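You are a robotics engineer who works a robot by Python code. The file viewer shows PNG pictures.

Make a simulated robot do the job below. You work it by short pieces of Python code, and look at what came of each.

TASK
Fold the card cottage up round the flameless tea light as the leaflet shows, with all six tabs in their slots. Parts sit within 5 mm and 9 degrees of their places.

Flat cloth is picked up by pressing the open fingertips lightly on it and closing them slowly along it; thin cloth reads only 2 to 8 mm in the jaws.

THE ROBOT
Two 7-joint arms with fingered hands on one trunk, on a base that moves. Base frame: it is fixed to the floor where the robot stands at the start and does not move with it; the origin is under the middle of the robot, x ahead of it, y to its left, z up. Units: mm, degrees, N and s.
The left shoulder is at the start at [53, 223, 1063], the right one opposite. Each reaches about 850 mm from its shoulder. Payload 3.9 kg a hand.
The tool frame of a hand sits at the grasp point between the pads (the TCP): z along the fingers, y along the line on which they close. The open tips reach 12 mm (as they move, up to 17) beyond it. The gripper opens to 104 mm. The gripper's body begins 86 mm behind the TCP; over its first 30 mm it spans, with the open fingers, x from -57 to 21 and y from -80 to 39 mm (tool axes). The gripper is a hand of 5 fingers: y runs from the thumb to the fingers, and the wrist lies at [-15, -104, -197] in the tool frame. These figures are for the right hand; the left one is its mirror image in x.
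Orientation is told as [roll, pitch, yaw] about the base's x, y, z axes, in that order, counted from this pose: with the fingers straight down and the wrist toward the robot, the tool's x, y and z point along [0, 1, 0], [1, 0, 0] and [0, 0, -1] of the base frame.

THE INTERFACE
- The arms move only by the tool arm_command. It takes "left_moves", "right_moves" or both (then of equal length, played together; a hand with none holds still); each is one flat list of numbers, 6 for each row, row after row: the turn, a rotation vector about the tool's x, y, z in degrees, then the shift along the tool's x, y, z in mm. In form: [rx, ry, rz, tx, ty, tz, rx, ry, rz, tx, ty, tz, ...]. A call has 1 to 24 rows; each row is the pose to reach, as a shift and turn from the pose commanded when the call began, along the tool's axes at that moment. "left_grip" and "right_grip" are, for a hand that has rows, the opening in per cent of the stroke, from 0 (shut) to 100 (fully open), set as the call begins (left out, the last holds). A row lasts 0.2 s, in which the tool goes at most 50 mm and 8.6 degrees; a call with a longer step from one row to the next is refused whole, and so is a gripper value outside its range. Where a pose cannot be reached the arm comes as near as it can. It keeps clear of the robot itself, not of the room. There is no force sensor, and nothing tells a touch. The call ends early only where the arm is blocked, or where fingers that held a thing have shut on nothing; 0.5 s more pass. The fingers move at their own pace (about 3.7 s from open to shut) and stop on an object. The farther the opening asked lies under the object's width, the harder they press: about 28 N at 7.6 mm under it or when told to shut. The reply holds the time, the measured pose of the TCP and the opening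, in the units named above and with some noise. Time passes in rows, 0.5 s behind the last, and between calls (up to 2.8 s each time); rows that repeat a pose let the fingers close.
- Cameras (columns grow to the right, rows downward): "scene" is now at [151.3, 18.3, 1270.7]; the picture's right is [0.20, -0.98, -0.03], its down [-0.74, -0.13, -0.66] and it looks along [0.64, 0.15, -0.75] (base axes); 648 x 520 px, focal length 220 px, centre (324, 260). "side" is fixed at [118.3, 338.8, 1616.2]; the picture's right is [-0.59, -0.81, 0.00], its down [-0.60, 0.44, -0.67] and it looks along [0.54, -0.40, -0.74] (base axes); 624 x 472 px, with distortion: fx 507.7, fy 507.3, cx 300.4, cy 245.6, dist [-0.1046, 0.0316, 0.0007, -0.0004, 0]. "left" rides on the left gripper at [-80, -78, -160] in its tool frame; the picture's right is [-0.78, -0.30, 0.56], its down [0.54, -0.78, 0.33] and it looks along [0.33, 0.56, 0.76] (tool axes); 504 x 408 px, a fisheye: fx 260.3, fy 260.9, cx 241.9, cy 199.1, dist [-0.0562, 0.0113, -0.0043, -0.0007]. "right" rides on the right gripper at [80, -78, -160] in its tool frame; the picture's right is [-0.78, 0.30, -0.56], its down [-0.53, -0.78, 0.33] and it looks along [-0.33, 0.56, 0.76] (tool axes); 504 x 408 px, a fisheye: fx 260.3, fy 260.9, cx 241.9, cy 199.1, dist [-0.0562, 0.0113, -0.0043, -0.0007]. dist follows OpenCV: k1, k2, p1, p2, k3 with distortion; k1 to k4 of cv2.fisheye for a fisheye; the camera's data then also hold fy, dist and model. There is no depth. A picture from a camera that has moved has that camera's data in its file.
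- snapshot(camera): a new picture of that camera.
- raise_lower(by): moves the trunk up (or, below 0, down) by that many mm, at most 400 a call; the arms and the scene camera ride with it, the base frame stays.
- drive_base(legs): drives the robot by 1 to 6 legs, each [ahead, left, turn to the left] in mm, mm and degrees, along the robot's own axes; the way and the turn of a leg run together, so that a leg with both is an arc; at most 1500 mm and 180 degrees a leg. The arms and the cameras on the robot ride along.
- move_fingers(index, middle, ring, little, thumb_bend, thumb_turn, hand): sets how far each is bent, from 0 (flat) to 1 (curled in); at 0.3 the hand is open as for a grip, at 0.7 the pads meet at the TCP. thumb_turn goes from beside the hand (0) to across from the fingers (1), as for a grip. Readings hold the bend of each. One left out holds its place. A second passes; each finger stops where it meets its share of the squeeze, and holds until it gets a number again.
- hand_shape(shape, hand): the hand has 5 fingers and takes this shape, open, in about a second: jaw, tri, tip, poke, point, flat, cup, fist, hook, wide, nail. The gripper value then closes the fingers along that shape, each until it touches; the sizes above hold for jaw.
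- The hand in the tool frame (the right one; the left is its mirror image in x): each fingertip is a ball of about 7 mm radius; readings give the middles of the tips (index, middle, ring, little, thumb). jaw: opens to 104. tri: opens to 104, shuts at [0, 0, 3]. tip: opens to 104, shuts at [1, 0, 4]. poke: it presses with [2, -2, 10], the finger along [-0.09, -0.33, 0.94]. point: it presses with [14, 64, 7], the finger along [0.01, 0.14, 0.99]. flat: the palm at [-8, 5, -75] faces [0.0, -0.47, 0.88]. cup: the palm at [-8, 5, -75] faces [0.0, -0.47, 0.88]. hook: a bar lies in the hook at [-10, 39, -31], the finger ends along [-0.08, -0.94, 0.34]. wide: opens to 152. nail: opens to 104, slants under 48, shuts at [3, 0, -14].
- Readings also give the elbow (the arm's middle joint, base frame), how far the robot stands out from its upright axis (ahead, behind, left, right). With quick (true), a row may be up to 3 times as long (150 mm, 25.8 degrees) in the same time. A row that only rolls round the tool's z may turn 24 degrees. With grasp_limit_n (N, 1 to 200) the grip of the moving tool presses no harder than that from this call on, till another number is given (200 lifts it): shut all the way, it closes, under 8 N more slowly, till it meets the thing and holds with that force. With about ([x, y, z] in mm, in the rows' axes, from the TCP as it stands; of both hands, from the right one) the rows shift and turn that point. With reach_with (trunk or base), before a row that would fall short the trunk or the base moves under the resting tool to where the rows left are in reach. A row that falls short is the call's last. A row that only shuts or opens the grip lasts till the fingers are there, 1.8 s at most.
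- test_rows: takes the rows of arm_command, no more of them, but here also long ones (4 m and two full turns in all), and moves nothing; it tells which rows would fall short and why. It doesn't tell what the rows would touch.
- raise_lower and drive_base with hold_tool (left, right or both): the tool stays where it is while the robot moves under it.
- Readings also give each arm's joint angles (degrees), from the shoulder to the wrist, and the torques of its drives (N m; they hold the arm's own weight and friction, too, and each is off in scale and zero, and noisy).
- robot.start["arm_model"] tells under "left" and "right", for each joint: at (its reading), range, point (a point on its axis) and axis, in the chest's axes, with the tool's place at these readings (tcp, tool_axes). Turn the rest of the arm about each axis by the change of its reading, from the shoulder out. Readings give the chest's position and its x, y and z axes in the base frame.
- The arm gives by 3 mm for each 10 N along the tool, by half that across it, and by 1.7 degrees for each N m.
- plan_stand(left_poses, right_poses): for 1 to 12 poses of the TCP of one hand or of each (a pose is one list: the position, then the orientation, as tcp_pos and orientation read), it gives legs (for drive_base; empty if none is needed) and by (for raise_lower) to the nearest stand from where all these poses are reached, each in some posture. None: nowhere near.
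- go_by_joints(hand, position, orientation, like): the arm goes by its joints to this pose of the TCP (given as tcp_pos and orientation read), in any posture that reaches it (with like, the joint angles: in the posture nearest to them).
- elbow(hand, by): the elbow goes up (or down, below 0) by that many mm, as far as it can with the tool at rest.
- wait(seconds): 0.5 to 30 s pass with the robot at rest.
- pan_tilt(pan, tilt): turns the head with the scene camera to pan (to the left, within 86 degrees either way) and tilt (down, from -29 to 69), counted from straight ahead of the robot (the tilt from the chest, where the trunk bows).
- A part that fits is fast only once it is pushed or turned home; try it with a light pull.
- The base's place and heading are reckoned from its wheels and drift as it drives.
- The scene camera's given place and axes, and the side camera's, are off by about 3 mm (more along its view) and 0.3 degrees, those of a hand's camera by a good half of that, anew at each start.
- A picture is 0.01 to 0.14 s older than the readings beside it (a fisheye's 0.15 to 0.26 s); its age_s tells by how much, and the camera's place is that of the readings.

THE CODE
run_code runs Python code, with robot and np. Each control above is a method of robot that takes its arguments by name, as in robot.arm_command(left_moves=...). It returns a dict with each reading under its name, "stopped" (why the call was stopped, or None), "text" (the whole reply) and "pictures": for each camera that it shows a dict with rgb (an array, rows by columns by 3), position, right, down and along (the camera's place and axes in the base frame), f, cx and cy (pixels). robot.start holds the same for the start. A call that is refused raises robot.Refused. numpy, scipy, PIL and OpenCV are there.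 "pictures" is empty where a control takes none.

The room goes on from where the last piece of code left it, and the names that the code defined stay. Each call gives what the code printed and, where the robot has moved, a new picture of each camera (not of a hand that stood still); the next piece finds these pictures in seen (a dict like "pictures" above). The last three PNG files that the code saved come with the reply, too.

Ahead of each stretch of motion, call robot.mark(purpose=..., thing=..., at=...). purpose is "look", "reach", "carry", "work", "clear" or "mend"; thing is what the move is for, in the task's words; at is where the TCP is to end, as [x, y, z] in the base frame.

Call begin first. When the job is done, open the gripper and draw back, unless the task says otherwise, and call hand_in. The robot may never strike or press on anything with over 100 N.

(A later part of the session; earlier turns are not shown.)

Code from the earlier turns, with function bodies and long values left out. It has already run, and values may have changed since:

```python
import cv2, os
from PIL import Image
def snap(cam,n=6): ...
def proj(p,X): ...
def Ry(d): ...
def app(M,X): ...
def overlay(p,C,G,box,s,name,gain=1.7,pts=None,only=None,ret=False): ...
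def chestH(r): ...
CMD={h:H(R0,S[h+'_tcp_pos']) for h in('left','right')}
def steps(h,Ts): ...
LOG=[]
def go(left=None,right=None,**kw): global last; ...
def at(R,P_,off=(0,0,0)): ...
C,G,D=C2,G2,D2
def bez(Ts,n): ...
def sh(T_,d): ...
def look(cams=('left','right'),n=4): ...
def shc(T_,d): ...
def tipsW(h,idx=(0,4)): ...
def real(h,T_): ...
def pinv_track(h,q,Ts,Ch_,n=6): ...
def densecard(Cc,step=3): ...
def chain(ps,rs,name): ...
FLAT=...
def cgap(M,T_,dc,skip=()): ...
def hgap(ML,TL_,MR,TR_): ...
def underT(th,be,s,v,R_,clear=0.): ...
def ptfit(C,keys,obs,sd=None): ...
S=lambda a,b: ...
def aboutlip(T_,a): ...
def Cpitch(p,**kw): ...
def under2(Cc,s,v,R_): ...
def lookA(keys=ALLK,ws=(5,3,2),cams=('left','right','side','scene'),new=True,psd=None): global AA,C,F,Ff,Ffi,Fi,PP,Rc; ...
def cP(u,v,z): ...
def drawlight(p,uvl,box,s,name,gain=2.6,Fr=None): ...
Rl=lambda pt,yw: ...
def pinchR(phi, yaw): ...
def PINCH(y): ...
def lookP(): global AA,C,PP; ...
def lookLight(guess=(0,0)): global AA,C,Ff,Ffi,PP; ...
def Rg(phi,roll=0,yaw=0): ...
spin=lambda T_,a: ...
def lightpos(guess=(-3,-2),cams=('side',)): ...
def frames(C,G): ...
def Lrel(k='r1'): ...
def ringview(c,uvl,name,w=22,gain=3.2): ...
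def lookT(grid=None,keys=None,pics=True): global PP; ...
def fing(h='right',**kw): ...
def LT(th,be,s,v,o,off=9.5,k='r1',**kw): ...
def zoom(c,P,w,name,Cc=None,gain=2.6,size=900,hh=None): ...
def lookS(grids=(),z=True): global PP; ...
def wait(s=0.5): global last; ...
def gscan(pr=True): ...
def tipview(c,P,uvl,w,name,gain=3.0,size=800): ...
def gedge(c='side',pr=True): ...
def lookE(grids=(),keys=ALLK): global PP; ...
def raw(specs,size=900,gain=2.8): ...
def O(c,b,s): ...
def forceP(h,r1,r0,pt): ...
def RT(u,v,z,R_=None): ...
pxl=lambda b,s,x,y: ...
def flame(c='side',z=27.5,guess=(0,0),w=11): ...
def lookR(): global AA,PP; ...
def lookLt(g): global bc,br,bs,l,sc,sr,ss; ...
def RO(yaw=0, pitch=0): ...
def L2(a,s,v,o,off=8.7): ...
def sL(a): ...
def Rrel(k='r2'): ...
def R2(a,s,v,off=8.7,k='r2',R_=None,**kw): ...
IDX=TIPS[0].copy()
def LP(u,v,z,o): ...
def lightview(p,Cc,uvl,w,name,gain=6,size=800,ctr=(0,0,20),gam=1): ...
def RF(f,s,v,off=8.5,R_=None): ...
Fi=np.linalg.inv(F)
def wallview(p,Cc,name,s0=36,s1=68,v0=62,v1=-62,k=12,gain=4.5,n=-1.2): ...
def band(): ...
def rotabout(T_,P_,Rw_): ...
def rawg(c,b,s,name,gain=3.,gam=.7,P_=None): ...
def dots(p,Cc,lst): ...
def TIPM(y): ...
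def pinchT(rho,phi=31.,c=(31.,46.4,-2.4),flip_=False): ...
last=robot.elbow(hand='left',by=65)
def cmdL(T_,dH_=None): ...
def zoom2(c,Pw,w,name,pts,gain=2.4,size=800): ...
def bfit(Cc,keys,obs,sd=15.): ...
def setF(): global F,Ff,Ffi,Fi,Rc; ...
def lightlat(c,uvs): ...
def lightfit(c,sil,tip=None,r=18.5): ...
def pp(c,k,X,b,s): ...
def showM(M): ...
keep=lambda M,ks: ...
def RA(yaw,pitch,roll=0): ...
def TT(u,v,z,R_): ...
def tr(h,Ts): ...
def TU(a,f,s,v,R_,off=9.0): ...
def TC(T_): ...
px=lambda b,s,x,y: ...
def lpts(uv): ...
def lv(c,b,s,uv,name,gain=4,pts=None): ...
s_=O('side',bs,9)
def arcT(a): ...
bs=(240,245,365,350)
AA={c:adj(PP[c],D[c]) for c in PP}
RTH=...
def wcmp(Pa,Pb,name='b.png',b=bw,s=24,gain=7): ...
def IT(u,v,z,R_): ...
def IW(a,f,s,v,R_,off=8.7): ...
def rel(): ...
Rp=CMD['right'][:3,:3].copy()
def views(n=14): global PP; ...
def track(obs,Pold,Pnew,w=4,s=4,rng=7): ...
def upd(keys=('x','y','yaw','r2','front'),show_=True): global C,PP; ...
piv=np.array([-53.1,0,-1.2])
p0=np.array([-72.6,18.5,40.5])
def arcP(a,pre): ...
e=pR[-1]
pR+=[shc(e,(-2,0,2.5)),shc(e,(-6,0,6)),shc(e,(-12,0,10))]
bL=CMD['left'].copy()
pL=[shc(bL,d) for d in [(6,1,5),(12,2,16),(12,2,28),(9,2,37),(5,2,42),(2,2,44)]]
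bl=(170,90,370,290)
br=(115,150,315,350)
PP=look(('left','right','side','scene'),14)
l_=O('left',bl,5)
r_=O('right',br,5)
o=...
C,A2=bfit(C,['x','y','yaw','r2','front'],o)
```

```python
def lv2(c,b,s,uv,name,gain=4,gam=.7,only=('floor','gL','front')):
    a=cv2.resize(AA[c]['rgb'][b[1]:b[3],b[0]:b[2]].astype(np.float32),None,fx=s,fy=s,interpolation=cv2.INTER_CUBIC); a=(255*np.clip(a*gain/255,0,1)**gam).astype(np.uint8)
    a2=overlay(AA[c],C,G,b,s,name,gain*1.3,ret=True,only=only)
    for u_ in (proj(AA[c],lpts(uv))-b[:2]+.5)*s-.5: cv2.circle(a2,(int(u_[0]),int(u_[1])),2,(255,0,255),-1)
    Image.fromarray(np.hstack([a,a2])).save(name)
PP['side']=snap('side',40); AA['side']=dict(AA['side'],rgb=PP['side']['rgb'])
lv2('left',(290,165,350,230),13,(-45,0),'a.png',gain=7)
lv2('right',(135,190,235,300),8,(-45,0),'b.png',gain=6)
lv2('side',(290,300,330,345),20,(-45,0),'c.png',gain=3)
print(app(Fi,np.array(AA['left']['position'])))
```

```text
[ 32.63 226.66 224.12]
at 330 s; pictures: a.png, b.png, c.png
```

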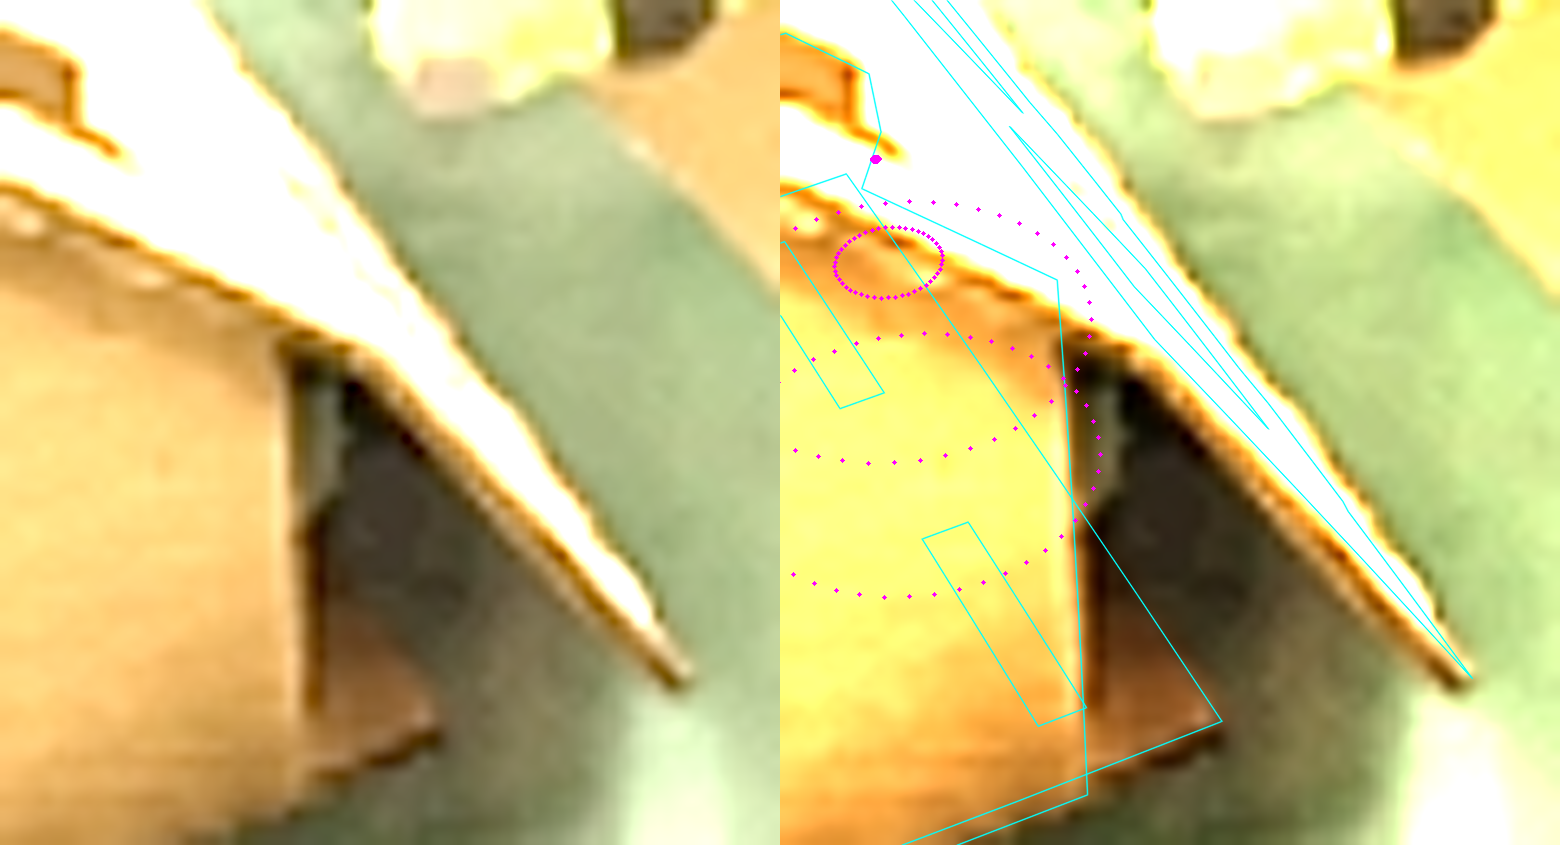

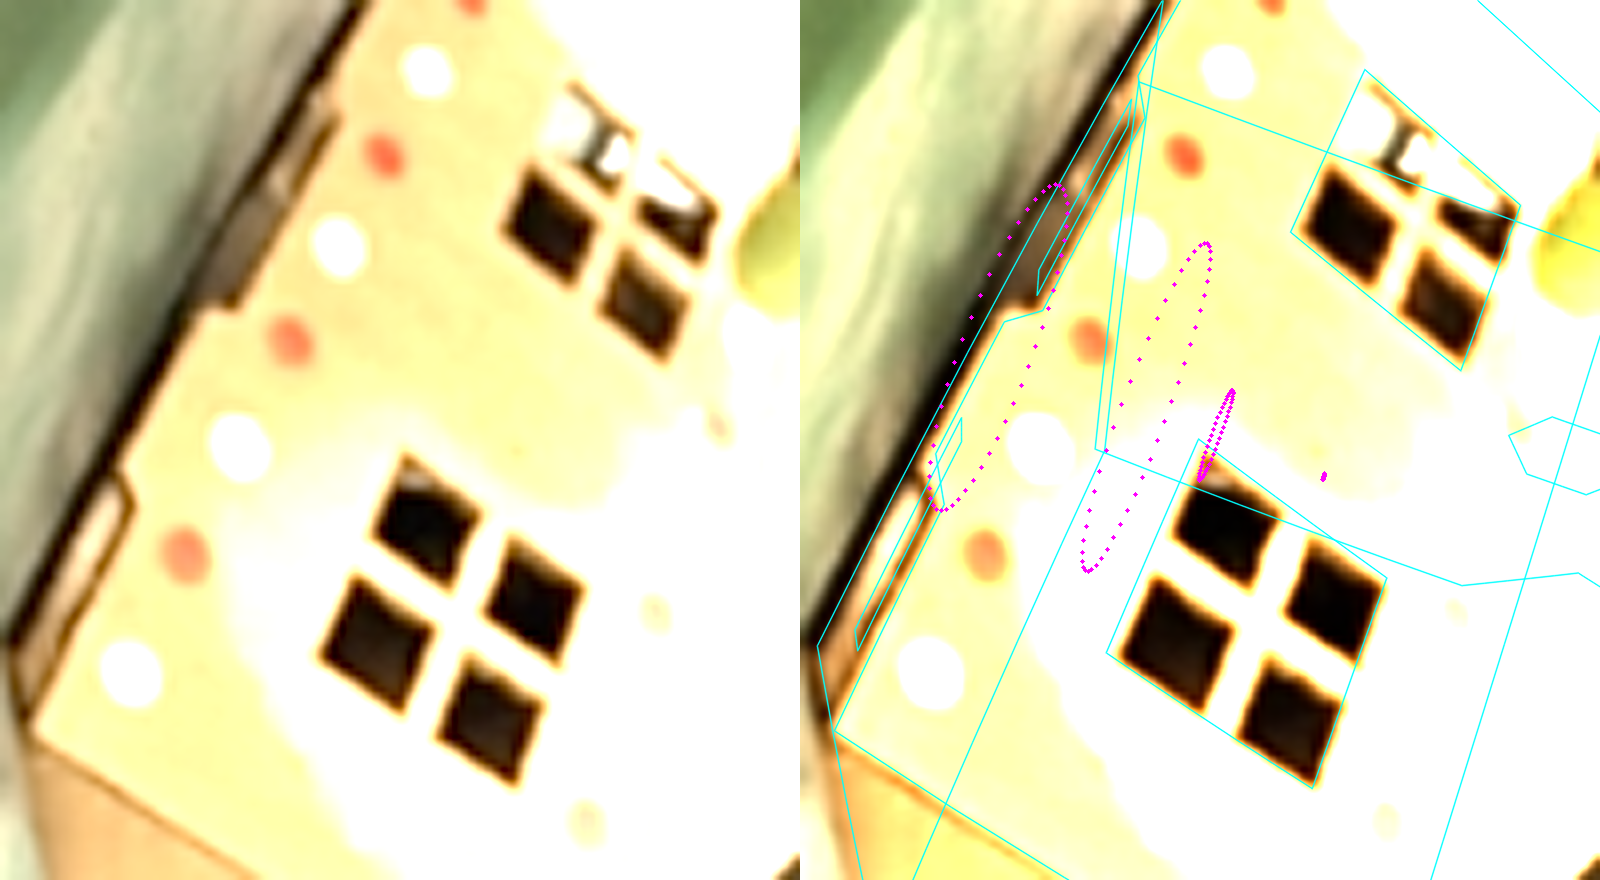

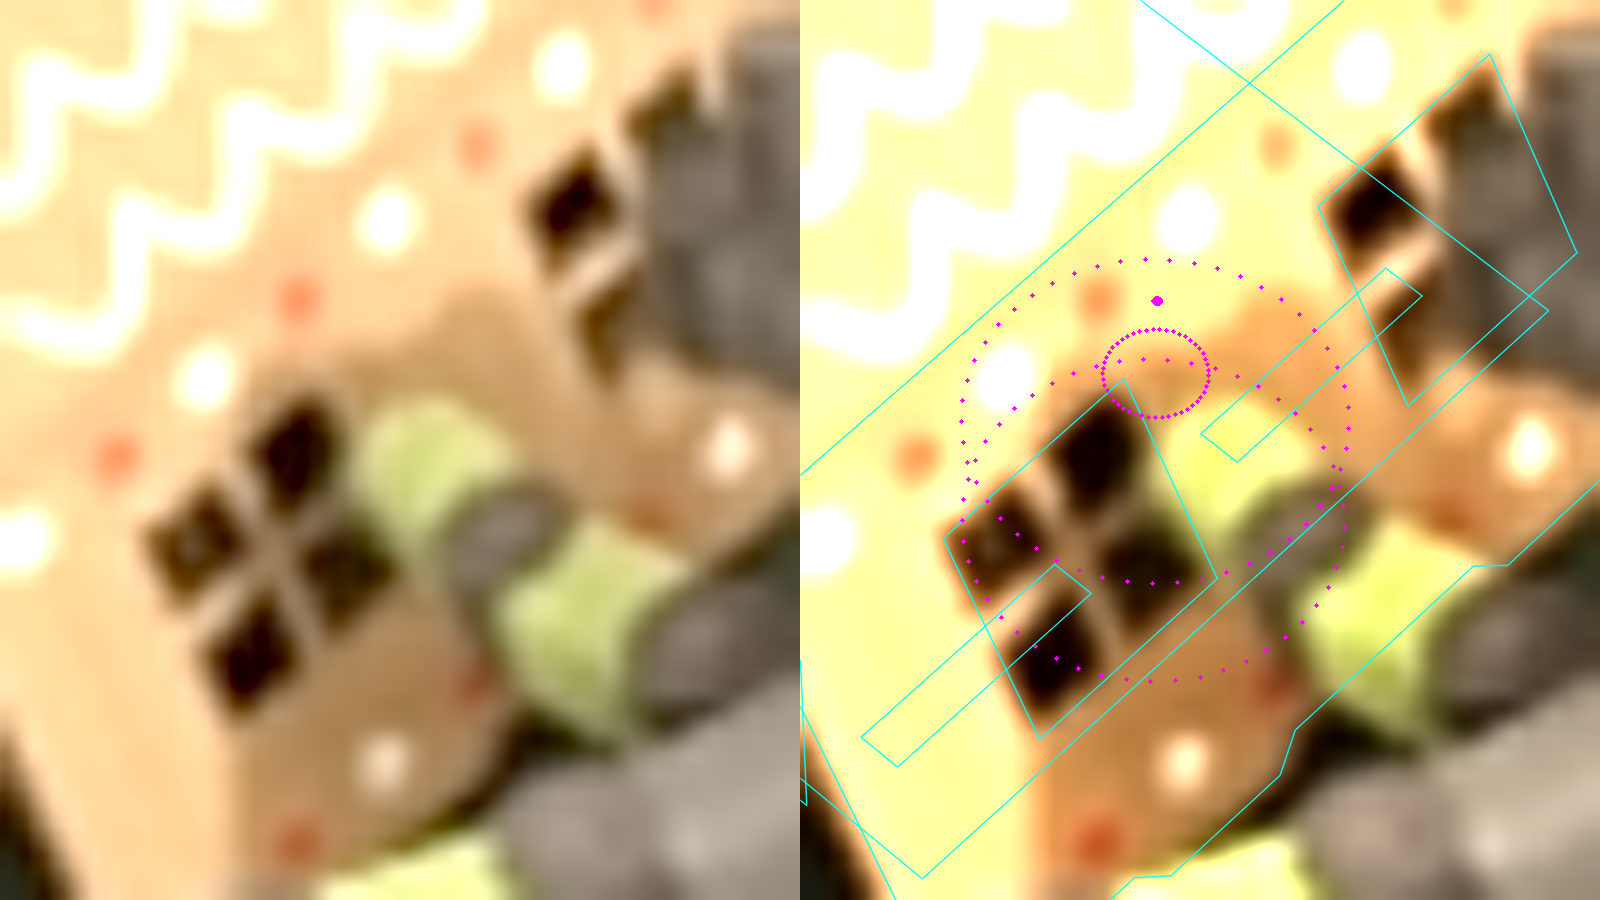

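```python
GP=np.array([3,0,-5.]); IOFF=np.array([-2.8,0,3.3])
def GM(yi,yt): return keep(RTH,('idx','thu'))+chain([(-1,-yt,-1-(yt-65)*.5),(-2,-yt+4+(yt-65)*.4,-19),(-5,-47,-46),(-10,-28,-80)],[7.5,9,11,16],'thumb')+chain([(7,yi,1.5-(yi-65)*.5),(6.5,yi-3-(yi-65)*.3,-16),(6,51+(yi-65)*.3,-40),(5,25,-75)],[7.5,8.5,9.5,11],'idx')
def GR(a,p_,s=55,v=0,k='r2',**kw): return at(RA(1,p_,3.5),app(frames(dict(C,r2=a,**kw),G)[k],[s,v,0]),GP)
oL=(-22,-16,-88); Lv=LP(-4.5,14,110,oL)
dc=densecard(C)
print('L',app(Fi@real('left',Lv),np.array(last['left_fingertips'])).round(0).tolist(),cgap(FLAT,real('left',Lv),dc,skip=('idx0','mid0')))
Ts=[]
for a,p_ in [(90,24),(70,27),(50,32),(35,36),(24,38)]:
    T_=GR(a,p_); Ts.append(shc(T_,-IOFF)); print(a,cgap(GM(65,65),T_,densecard(dict(C,r2=a)),skip=('idx0','thumb0')),cgap(GM(74,72),T_,densecard(dict(C,r2=a))),hgap(FLAT,real('left',Lv),GM(74,72),T_),cgap(FLAT,real('left',shc(Lv,(6,0,2))),densecard(dict(C,r2=a)),skip=('idx0','mid0')))
print(tr('right',Ts)); print([q.round(0) for q in pinv_track('right',last['right_joint angles'],Ts,chestH(last))])
print('L now',app(Fi,tipsW('left',(0,))).round(1),app(Fi@real('left',CMD['left']),IDX).round(1))
```

```text
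L [[-4.0, 13.0, 112.0], [16.0, 1.0, 100.0], [38.0, 8.0, 95.0], [62.0, 32.0, 92.0], [-24.0, 60.0, 130.0]] (7.8, 'idx1', 'r1')
90 (2.3, 'idx1', 'r2') (3.1, 'thumb0', 'r2') (24, 'idx0', 'ring1') (12.2, 'idx1', 'r2')
70 (0.5, 'idx1', 'r2') (2.7, 'thumb0', 'r2') (30, 'thumb0', 'mid0') (12.2, 'idx1', 'r2')
50 (-1.2, 'idx1', 'r2') (1.8, 'thumb0', 'front') (23, 'thumb0', 'mid0') (12.2, 'idx1', 'r2')
35 (-2.6, 'idx1', 'front') (1.1, 'thumb0', 'front') (19, 'thumb0', 'mid0') (12.2, 'idx1', 'r1')
24 (-3.7, 'idx1', 'front') (0.1, 'thumb0', 'front') (14, 'thumb0', 'idx0') (10.6, 'thumb0', 'r2')
every row is in reach
right fingertips at the last pose, as now bent (base frame): [[548.0, 30.0, 900.0], [531.0, 107.0, 929.0], [520.0, -9.0, 964.0], [523.0, -10.0, 975.0], [560.0, -65.0, 907.0]]
[array([  99.,   31., -120.,  131.,  -18.,  -44.,   32.]), array([ 104.,   31., -120.,  134.,  -11.,  -44.,   32.]), array([ 112.,   30., -120.,  135.,   -0.,  -40.,   33.]), array([ 118.,   30., -120.,  134.,    8.,  -36.,   34.]), array([ 122.,   29., -120.,  133.,   13.,  -33.,   35.])]
L now [[ 32.   19.9 130.6]] [ 31.5  22.2 130.6]
at 330 s; pictures: scene, side
```

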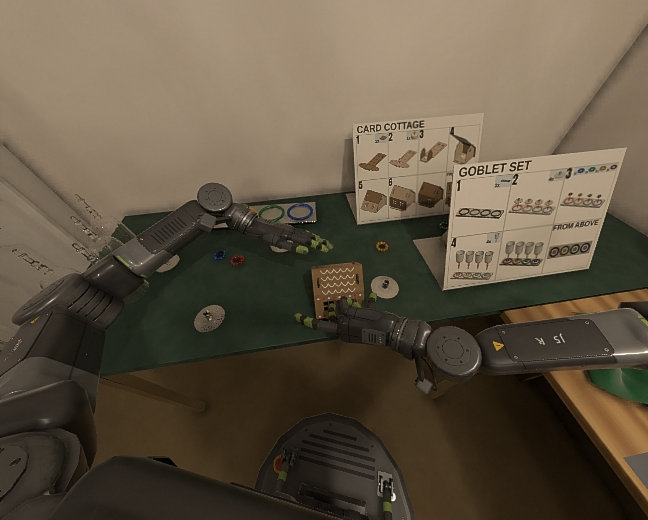

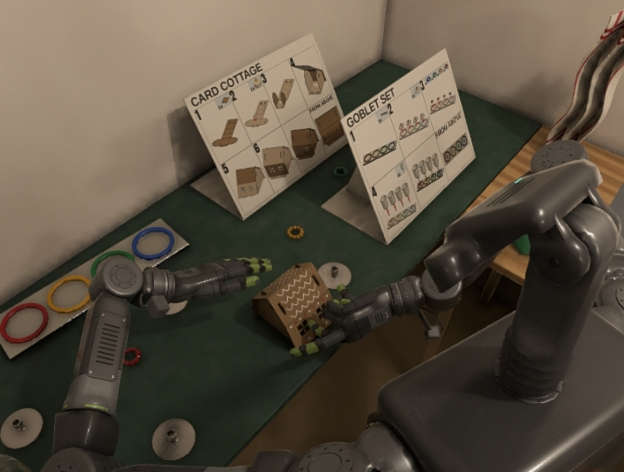

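```python
GP=np.array([3,0,-3.5])
Tg=shc(GR(90,32,s=58),-IOFF); back_=sh(Tg,-25*Tg[:3,2])
Lvh=shc(Lv,(0,1,4))
robot.mark(purpose='mend',thing='roof of the card cottage',at=Tg[:3,3].tolist())
fing(index=0.16,thumb_bend=0.04)
pR=bez([CMD['right'],back_,Tg],7); pL=bez([CMD['left'],shc(Lvh,(0,0,16)),Lvh],7)
print([cgap(GM(78,78),shc(T_,IOFF),dc)[0] for T_ in pR],steps('right',pR),tr('right',pR))
if min(cgap(GM(78,78),shc(T_,IOFF),dc)[0] for T_ in pR)>4:
    go(right=pR,left=pL)
    PP=look(('left','right','side','scene'),14); bl=(180,90,380,290); br=(115,150,325,370)
    rawg('side',bs,9,'a.png',gain=1.8,gam=.75); rawg('left',bl,5,'b.png',gain=2.4,gam=.65); rawg('right',br,5,'c.png',gain=2.6,gam=.65)
```

```text
t 331.4 stopped None
right tcp [526.3, -0.3, 843.4] [-68.2, -1.9, 111.6] err [ 0.84 -0.66  0.08  0.12 -0.18 -0.2 ] open 133.9
   q [98.1, 39.1, -121.6, 133.9, -29.6, -30.3, 31.3] tau [9.21, -0.42, 5.05, 1.76, -0.61, -0.14, 0.19]
   bend [0.2, 0.03, 1.0, 1.0, 0.07, 0.99] tips [[8.4, 73.1, -5.4], [-11.6, 102.4, -14.6], [-24.8, -9.4, -62.1], [-35.8, -9.6, -66.7], [-4.6, -74.5, -5.9]]
[21.2, 21.3, 20.0, 17.1, 13.3, 9.7, 8.1] (7, np.float64(7.1), np.float64(4.1)) every row is in reach
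right fingertips at the last pose, as now bent (base frame): [[540.0, 81.0, 847.0], [537.0, 108.0, 870.0], [523.0, -9.0, 901.0], [525.0, -10.0, 912.0], [570.0, -65.0, 850.0]]
t 333.8 stopped None
left tcp [573.2, 113.6, 844.5] [-22.3, -16.2, -77.5] err [-1.87 -1.28  3.49 -0.26  0.24  0.04] open 0.0
   q [61.2, 58.4, -54.3, 102.3, 121.4, -64.9, -37.9] tau [13.96, 5.47, 6.52, 1.98, 0.92, 0.47, -0.12]
   bend [0.0, 0.0, 0.0, 0.0, 0.7, 0.0] tips [[-12.8, 96.1, -24.8], [11.2, 105.4, -18.7], [33.1, 97.9, -24.4], [54.6, 74.8, -36.5], [-40.8, 55.9, -46.8]]
right tcp [559.6, 9.7, 846.4] [-58.0, -3.0, 99.4] err [-0.14 -0.21  0.11  0.04 -0.04 -0.12] open 138.8
   q [106.9, 29.0, -121.8, 131.0, -7.5, -40.0, 35.8] tau [10.26, -1.25, 5.26, 0.34, -0.75, 0.01, 0.2]
   bend [0.16, 0.03, 1.0, 1.0, 0.06, 0.99] tips [[8.2, 78.3, -7.0], [-11.6, 102.4, -14.6], [-24.8, -9.4, -62.1], [-35.8, -9.6, -66.7], [-4.6, -74.5, -5.9]]
at 334 s; pictures: scene, right, left, side, a.png, b.png, c.png
```

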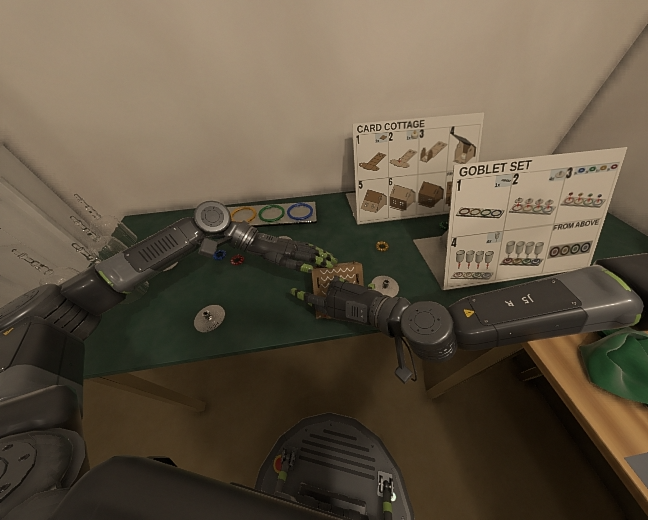

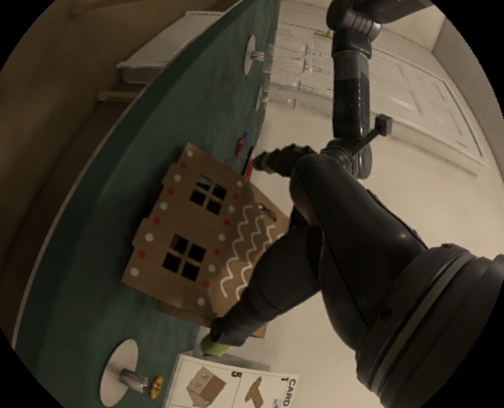

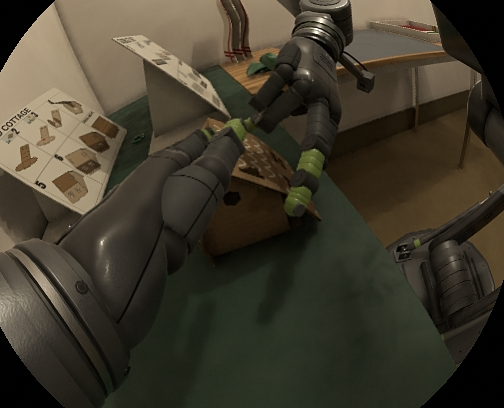

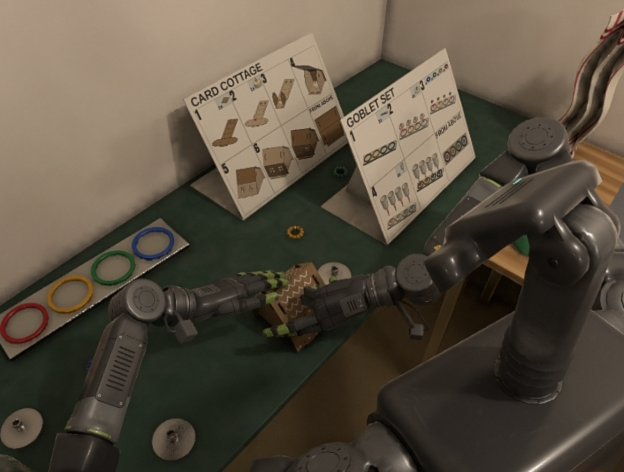

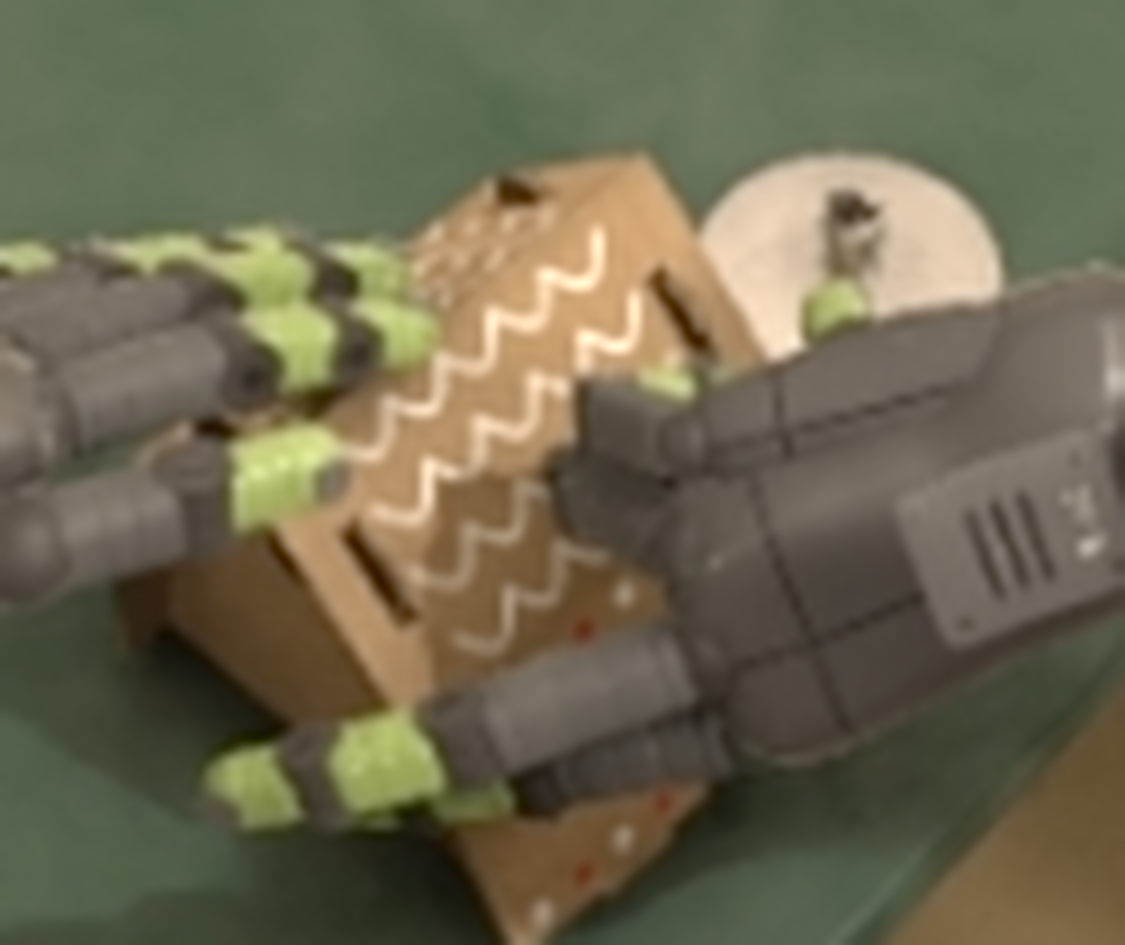

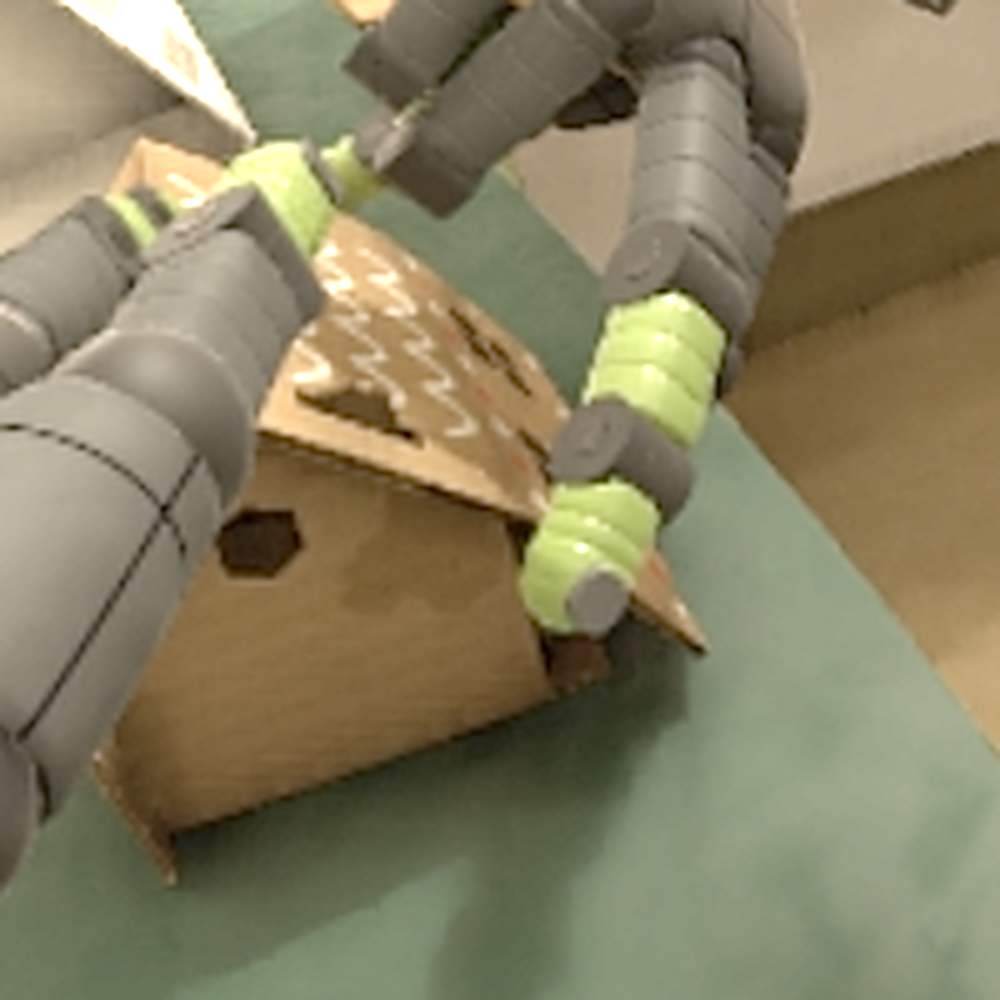

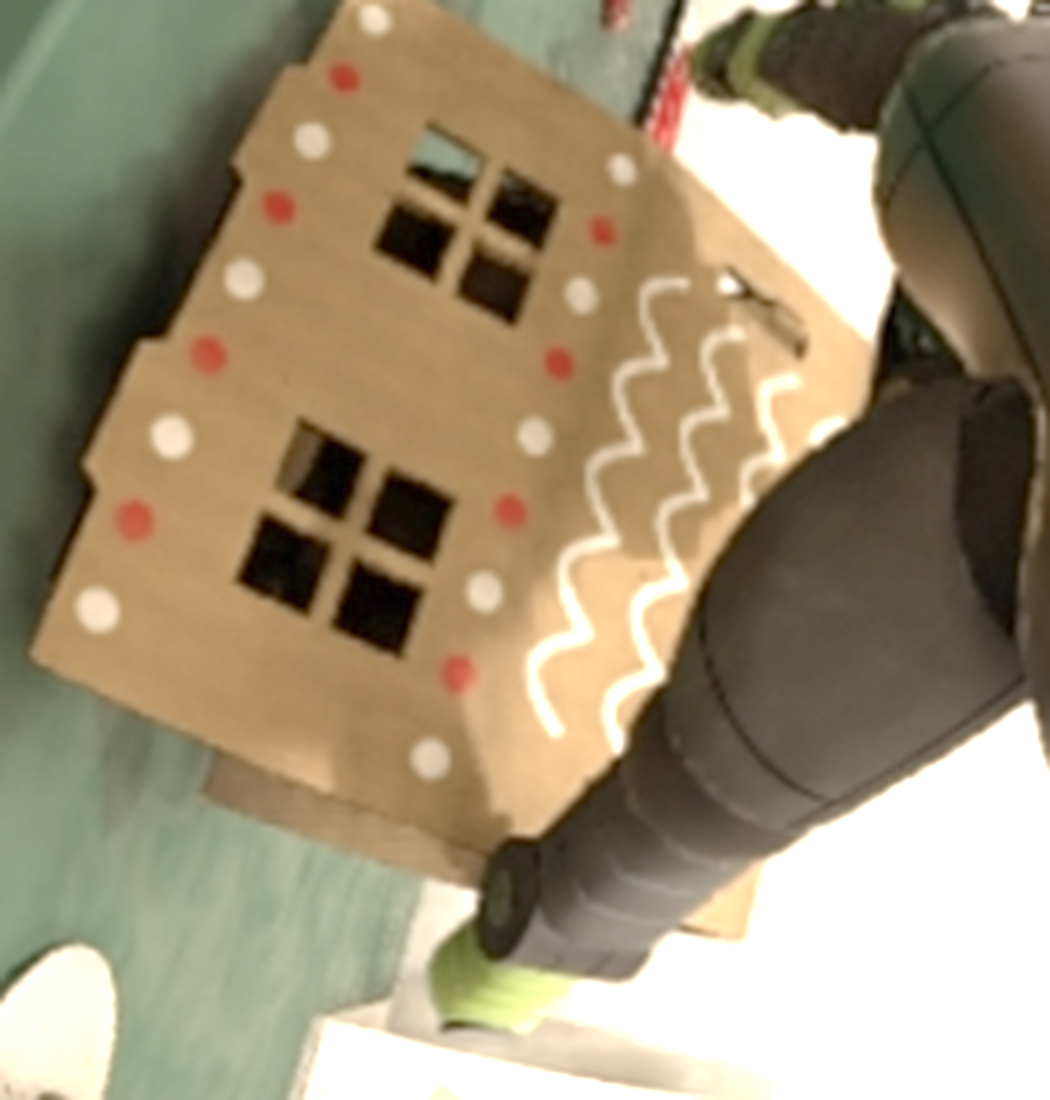

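```python
l_=O('left',bl,5); r_=O('right',br,5)
so=[x for x in o if x[0]=='side']
o=so+[l_('floor',(-56.5,44.2,1.2),608,670),l_('back',(0,57.5,0),172,885),l_('gL',(65.3,0,-1.2),258,543),l_('front',(58.6,57.5,0),705,653),l_('r2',(0,-57.5,-1.2),140,134)]
o+=[r_('front',(52.8,v,-1.2),x,y) for v,x,y in [(48.3,374,19),(24.2,312,141),(0,244,280),(-24.2,171,437),(-48.3,97,610)]]
o+=[r_('front',(6.7,v,-1.2),x,y) for v,x,y in [(48.3,622,170),(24.2,581,296),(0,535,437),(-24.2,484,592),(-48.3,430,758)]]
o+=[r_('back',(0,-57.5,0),200,796),r_('r2',(0,-57.5,-1.2),746,940)]
C,A2=bfit(C,['x','y','yaw','r2','front'],o); setF(); AA.update(A2)
def rel2():
    M=np.linalg.inv(frames(C,G)['r2']); print('R idx/thumb in r2',app(M,tipsW('right',(0,4))).round(1).tolist(),'by cmd',app(M@shc(CMD['right'],IOFF),np.array(last['right_fingertips'])[[0,4]]).round(1).tolist()); print('L card',app(Fi,tipsW('left',(0,1,4))).round(1).tolist()); Lrel('r1')
rel2(); OBS0=list(o); PP0=dict(PP); r_0=last; l_0=last
overlay(AA['right'],C,G,(190,130,310,370),5,'c.png',3,pts=tipsW('right',(0,4)),only=('r2','front'))
```

```text
{'x': 592.8, 'y': 16.0, 'yaw': 10.2, 'r2': 90.0, 'front': 15.4} [-0.  -0.1 -0.1 -0.1 -0.1 -0.1 -0.  -0.2 -0.1 -0.3 -0.   0.   0.1 -0.1  0.3  0.5  0.1  0.4 -0.3 -0.2  0.   0.3  0.5 -0.7 -0.2 -1.1  0.4  0.7 -0.1  0.4 -0.6
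  0.4  0.1  0.1  0.1 -0.3 -0.  -0.2  0.   0.1  0.2 -0.   0.   0.1  0.  -0.3 -0.1 -0.2 -0.1  0.   0.   0.1  0.4  0.5 -0.6  0.1]
R idx/thumb in r2 [[59.9, 79.6, -4.6], [54.3, -73.6, -2.8]] by cmd [[60.2, 78.4, -4.3], [54.4, -74.9, -1.9]]
L card [[-3.8, 13.7, 114.5], [16.6, 1.3, 103.0], [-23.1, 60.3, 132.9]]
L tips in r1 [[72.4, 13.7, -4.5], [49.8, 1.3, -10.8], [30.6, 8.5, -23.0], [99.0, 60.3, -3.8]]
at 334 s; pictures: c.png
```

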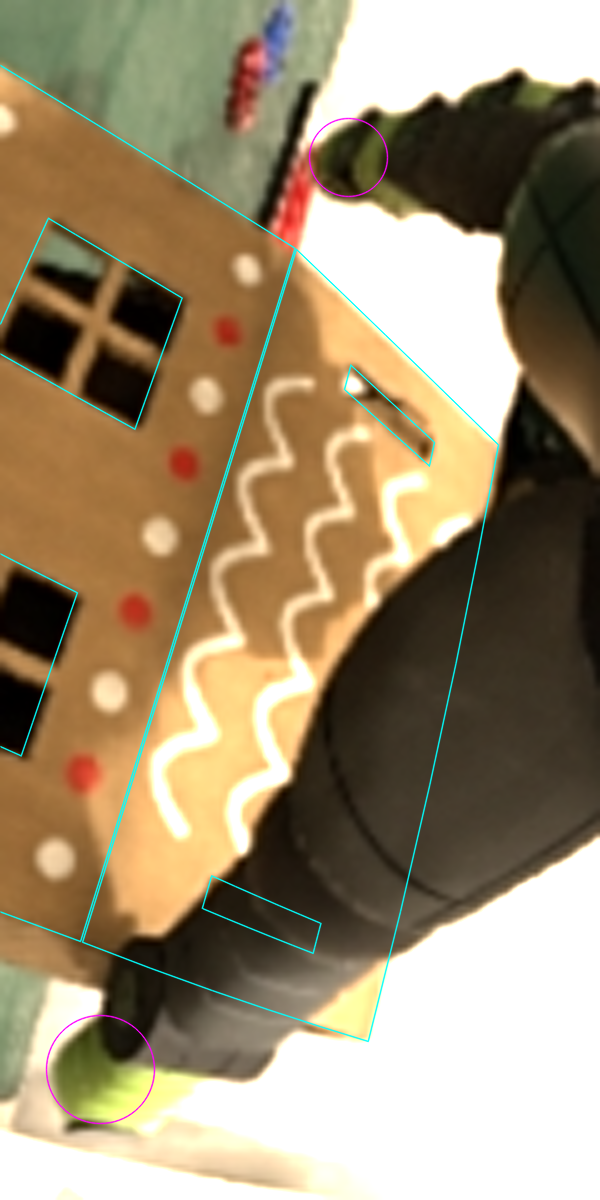

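```python
bL=CMD['left'].copy(); base=CMD['right'].copy()
go(left=[shc(bL,(-min(1,.3*i),.25*i,-z)) for i,z in enumerate([2,4,6,8.5,11,13.5,16],1)],right=[sh(base,base[:3,2]*min(2.8,.7*i)) for i in range(1,8)])
bl=(180,90,370,280); upd(show_=False); rel2()
rawg('left',bl,5,'b.png',gain=2.4,gam=.65); rawg('side',bs,9,'a.png',gain=1.8,gam=.75)
```

```text
t 335.7 stopped None
left tcp [573.8, 114.6, 832.2] [-22.3, -17.2, -77.5] err [ 0.02 -1.82  7.19 -1.23  0.02  0.04] open 0.0
   q [58.9, 58.4, -53.9, 101.7, 121.8, -63.6, -40.6] tau [10.39, 6.1, 4.12, 1.78, -0.15, -0.05, -0.1]
   bend [0.0, 0.0, 0.0, 0.0, 0.7, 0.0] tips [[-13.6, 99.1, -28.6], [11.1, 107.3, -20.8], [33.1, 97.9, -24.4], [54.6, 74.8, -36.5], [-40.8, 55.9, -46.8]]
right tcp [562.5, 10.8, 844.5] [-58.0, -3.0, 99.5] err [ 0.43  0.42 -0.31  0.04 -0.04 -0.02] open 138.9
   q [106.7, 28.8, -121.8, 130.4, -7.6, -39.6, 35.8] tau [10.38, -0.24, 5.34, 0.64, -0.73, -0.04, 0.19]
   bend [0.16, 0.03, 1.0, 1.0, 0.06, 0.99] tips [[8.2, 78.3, -7.0], [-11.6, 102.4, -14.6], [-24.8, -9.4, -62.1], [-35.8, -9.6, -66.7], [-4.6, -74.5, -5.9]]
24 pts, max 1.0 {'x': 593.2, 'y': 17.0, 'yaw': 10.5, 'r2': 90.2, 'front': 15.1}
R idx on wall [-3.5 80.  -1.5] card [-43.5  80.   63.9] cmd [-30.8  21.2  52.5]
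L tips in r1 [[67.9, 12.8, -1.1], [44.1, 0.7, -6.2], [23.6, 8.9, -16.0], [91.2, 61.4, 3.9]]
tab tip [-74.4   0.    7. ] F R [ 1.8  1.8 -1.4] L [0.4 1.4 5.7]
R idx/thumb in r2 [[59.3, 80.0, -2.4], [53.9, -73.2, -0.7]] by cmd [[59.7, 77.7, -2.0], [54.5, -75.6, -0.0]]
L card [[-3.0, 12.8, 109.0], [17.3, 0.7, 95.6], [-23.0, 61.4, 122.0]]
L tips in r1 [[67.9, 12.8, -1.1], [44.1, 0.7, -6.2], [23.6, 8.9, -16.0], [91.2, 61.4, 3.9]]
at 336 s; pictures: scene, left, side, b.png, a.png
```

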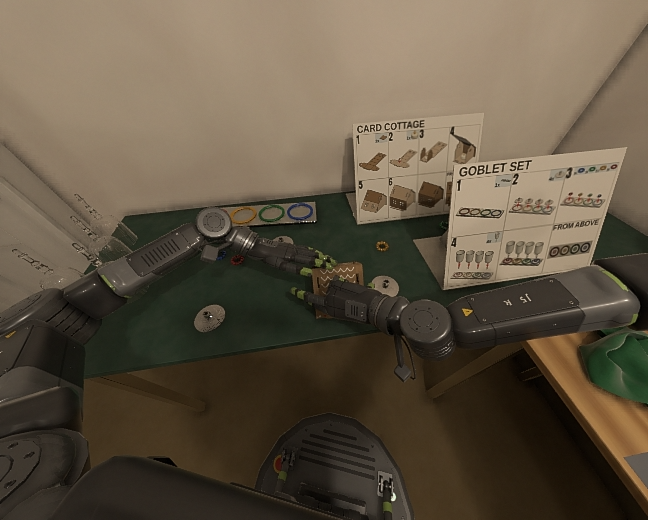

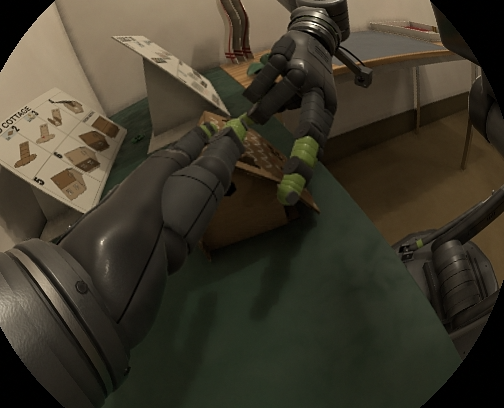

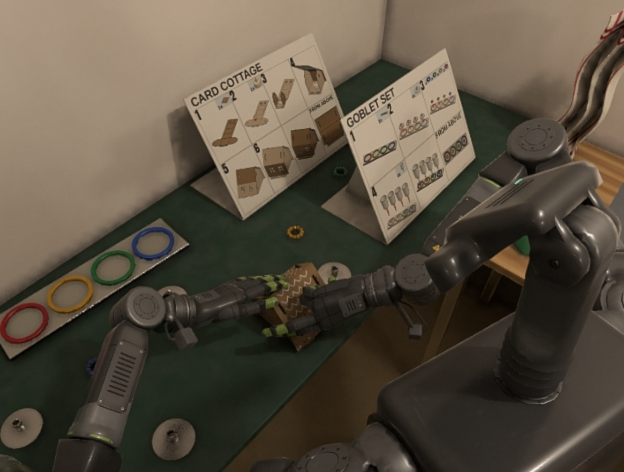

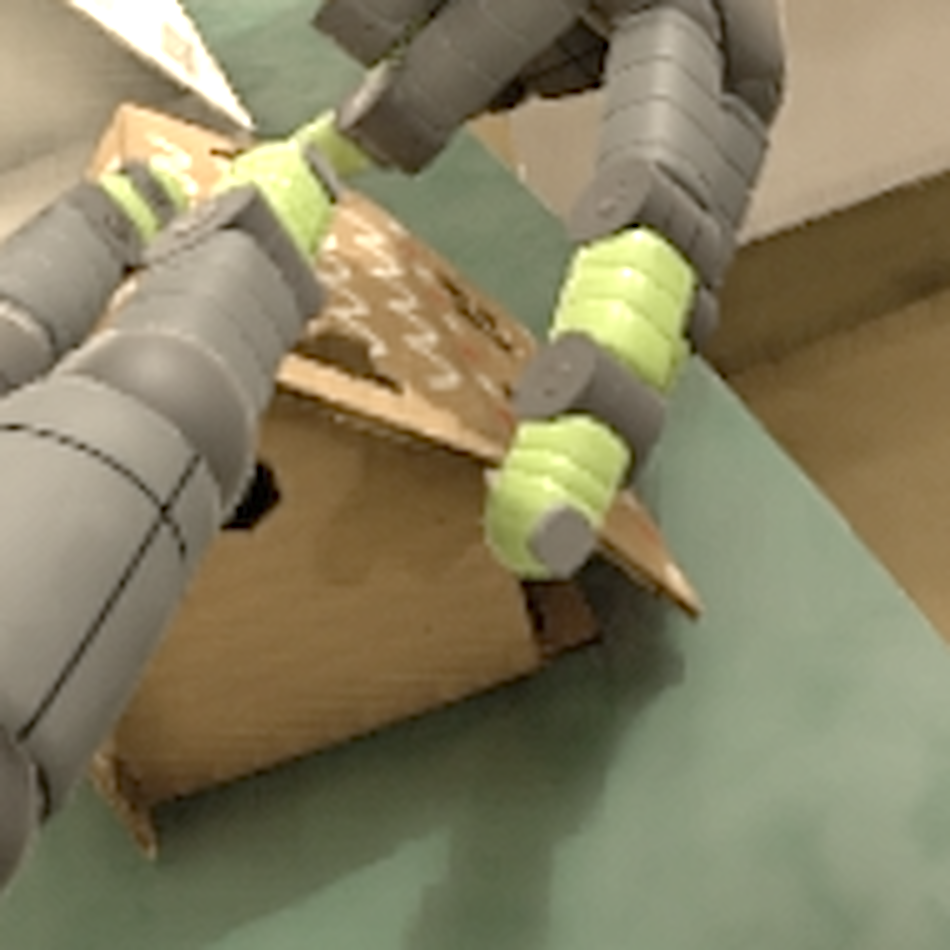

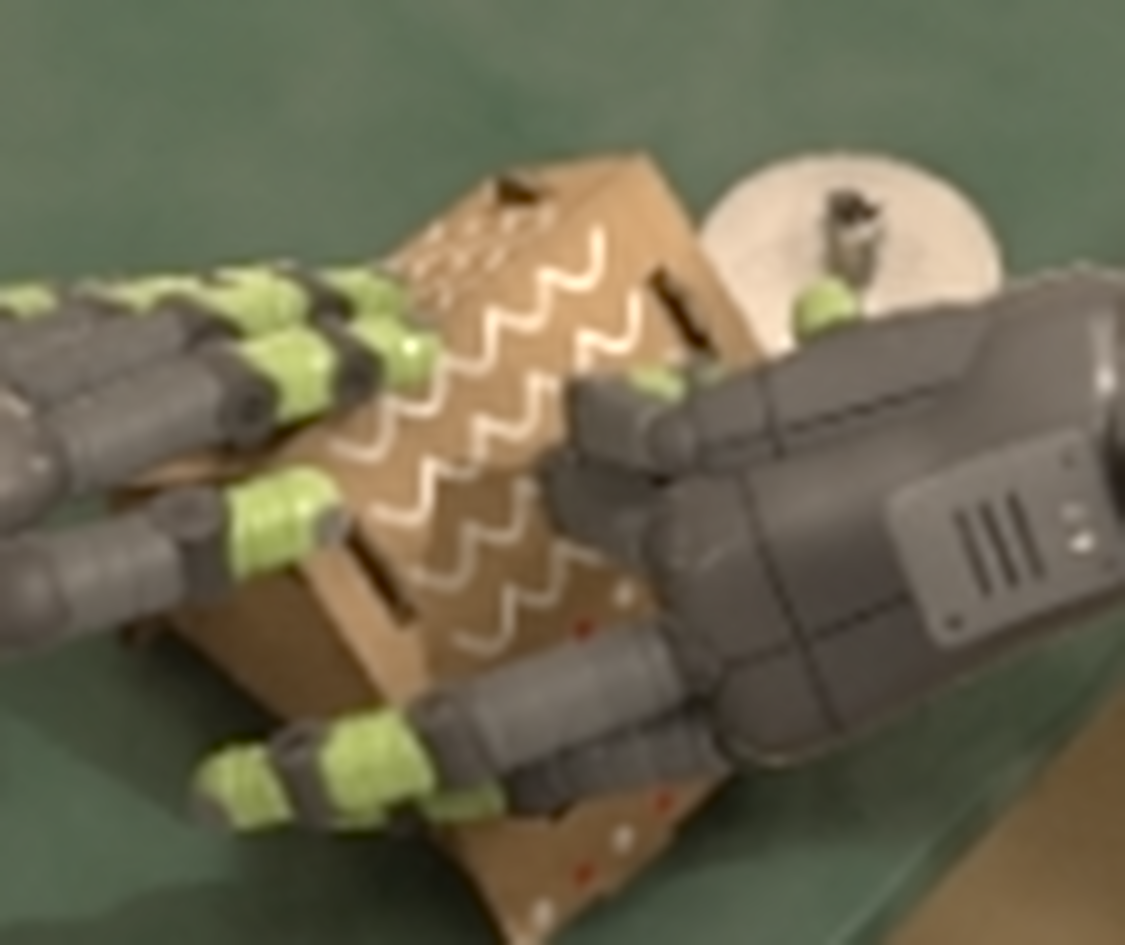

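```python
fing(index=0.38,thumb_bend=0.36)
bL=CMD['left'].copy()
go(left=[shc(bL,(0,.1*i,-2*i)) for i in range(1,5)])
upd(show_=False); rel2()
rawg('left',bl,5,'b.png',gain=2.4,gam=.65); rawg('right',(115,140,325,370),4.5,'c.png',gain=2.6,gam=.65)
```

```text
t 337.0 stopped None
right tcp [560.5, 8.8, 847.4] [-58.0, -2.8, 99.4] err [-1.57 -1.58  2.59 -0.16 -0.07 -0.12] open 68.4
   q [106.8, 29.1, -121.9, 130.6, -7.5, -39.6, 35.7] tau [10.29, -2.2, 5.34, 0.42, -0.72, 0.2, 0.26]
   bend [0.36, 0.03, 1.0, 1.0, 0.58, 0.94] tips [[7.0, 51.6, 3.1], [-11.6, 102.4, -14.6], [-24.8, -9.4, -62.1], [-35.8, -9.6, -66.7], [8.5, -32.1, 4.5]]
t 338.1 stopped None
left tcp [574.7, 114.7, 828.2] [-22.0, -18.6, -77.0] err [ 1.   -2.11 11.19 -2.54 -0.57  0.63] open 0.2
   q [57.6, 58.6, -53.3, 101.4, 122.5, -62.5, -42.1] tau [6.5, 6.46, 0.7, 2.19, -1.34, -1.56, -0.19]
   bend [0.0, 0.0, 0.0, 0.0, 0.7, 0.0] tips [[-11.7, 96.7, -24.3], [11.1, 109.1, -23.2], [33.1, 97.9, -24.4], [54.6, 74.8, -36.5], [-40.8, 55.9, -46.8]]
right tcp [559.4, 11.6, 845.8] [-58.0, -3.1, 99.9] err [-2.67  1.22  0.99  0.14 -0.03  0.38] open 81.5
   q [106.5, 29.0, -121.6, 130.5, -7.9, -39.2, 35.9] tau [10.21, 1.48, 4.37, -0.66, -0.47, -0.87, 0.1]
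   bend [0.41, 0.03, 1.0, 1.0, 0.34, 0.98] tips [[6.6, 43.7, 6.0], [-11.6, 102.4, -14.6], [-24.8, -9.4, -62.1], [-35.8, -9.6, -66.7], [-3.0, -52.0, 2.6]]
12 pts, max 4.8 {'x': 591.6, 'y': 21.7, 'yaw': 8.4, 'r2': 82.9, 'front': 18.1}
R idx on wall [-0.8 45.1  5.1] card [-44.6  45.1  64. ] cmd [-30.7  15.2  52.5]
L tips in r1 [[74.8, 8.9, 3.5], [55.9, -4.4, -8.4], [34.3, 5.4, -15.4], [102.3, 56.3, 7.2]]
tab tip [-83.7   0.   15.5] F R [ 1.1  6.5 -1.2] L [ 3.5  1.  12.7]
R idx/thumb in r2 [[60.0, 45.1, 4.6], [52.5, -50.8, 4.5]] by cmd [[55.6, 37.3, 17.9], [49.4, -58.7, 16.5]]
L card [[-11.2, 8.9, 110.6], [10.6, -4.4, 105.6], [-33.2, 56.3, 127.5]]
L tips in r1 [[74.8, 8.9, 3.5], [55.9, -4.4, -8.4], [34.3, 5.4, -15.4], [102.3, 56.3, 7.2]]
at 338 s; pictures: scene, right, left, side, b.png, c.png
```

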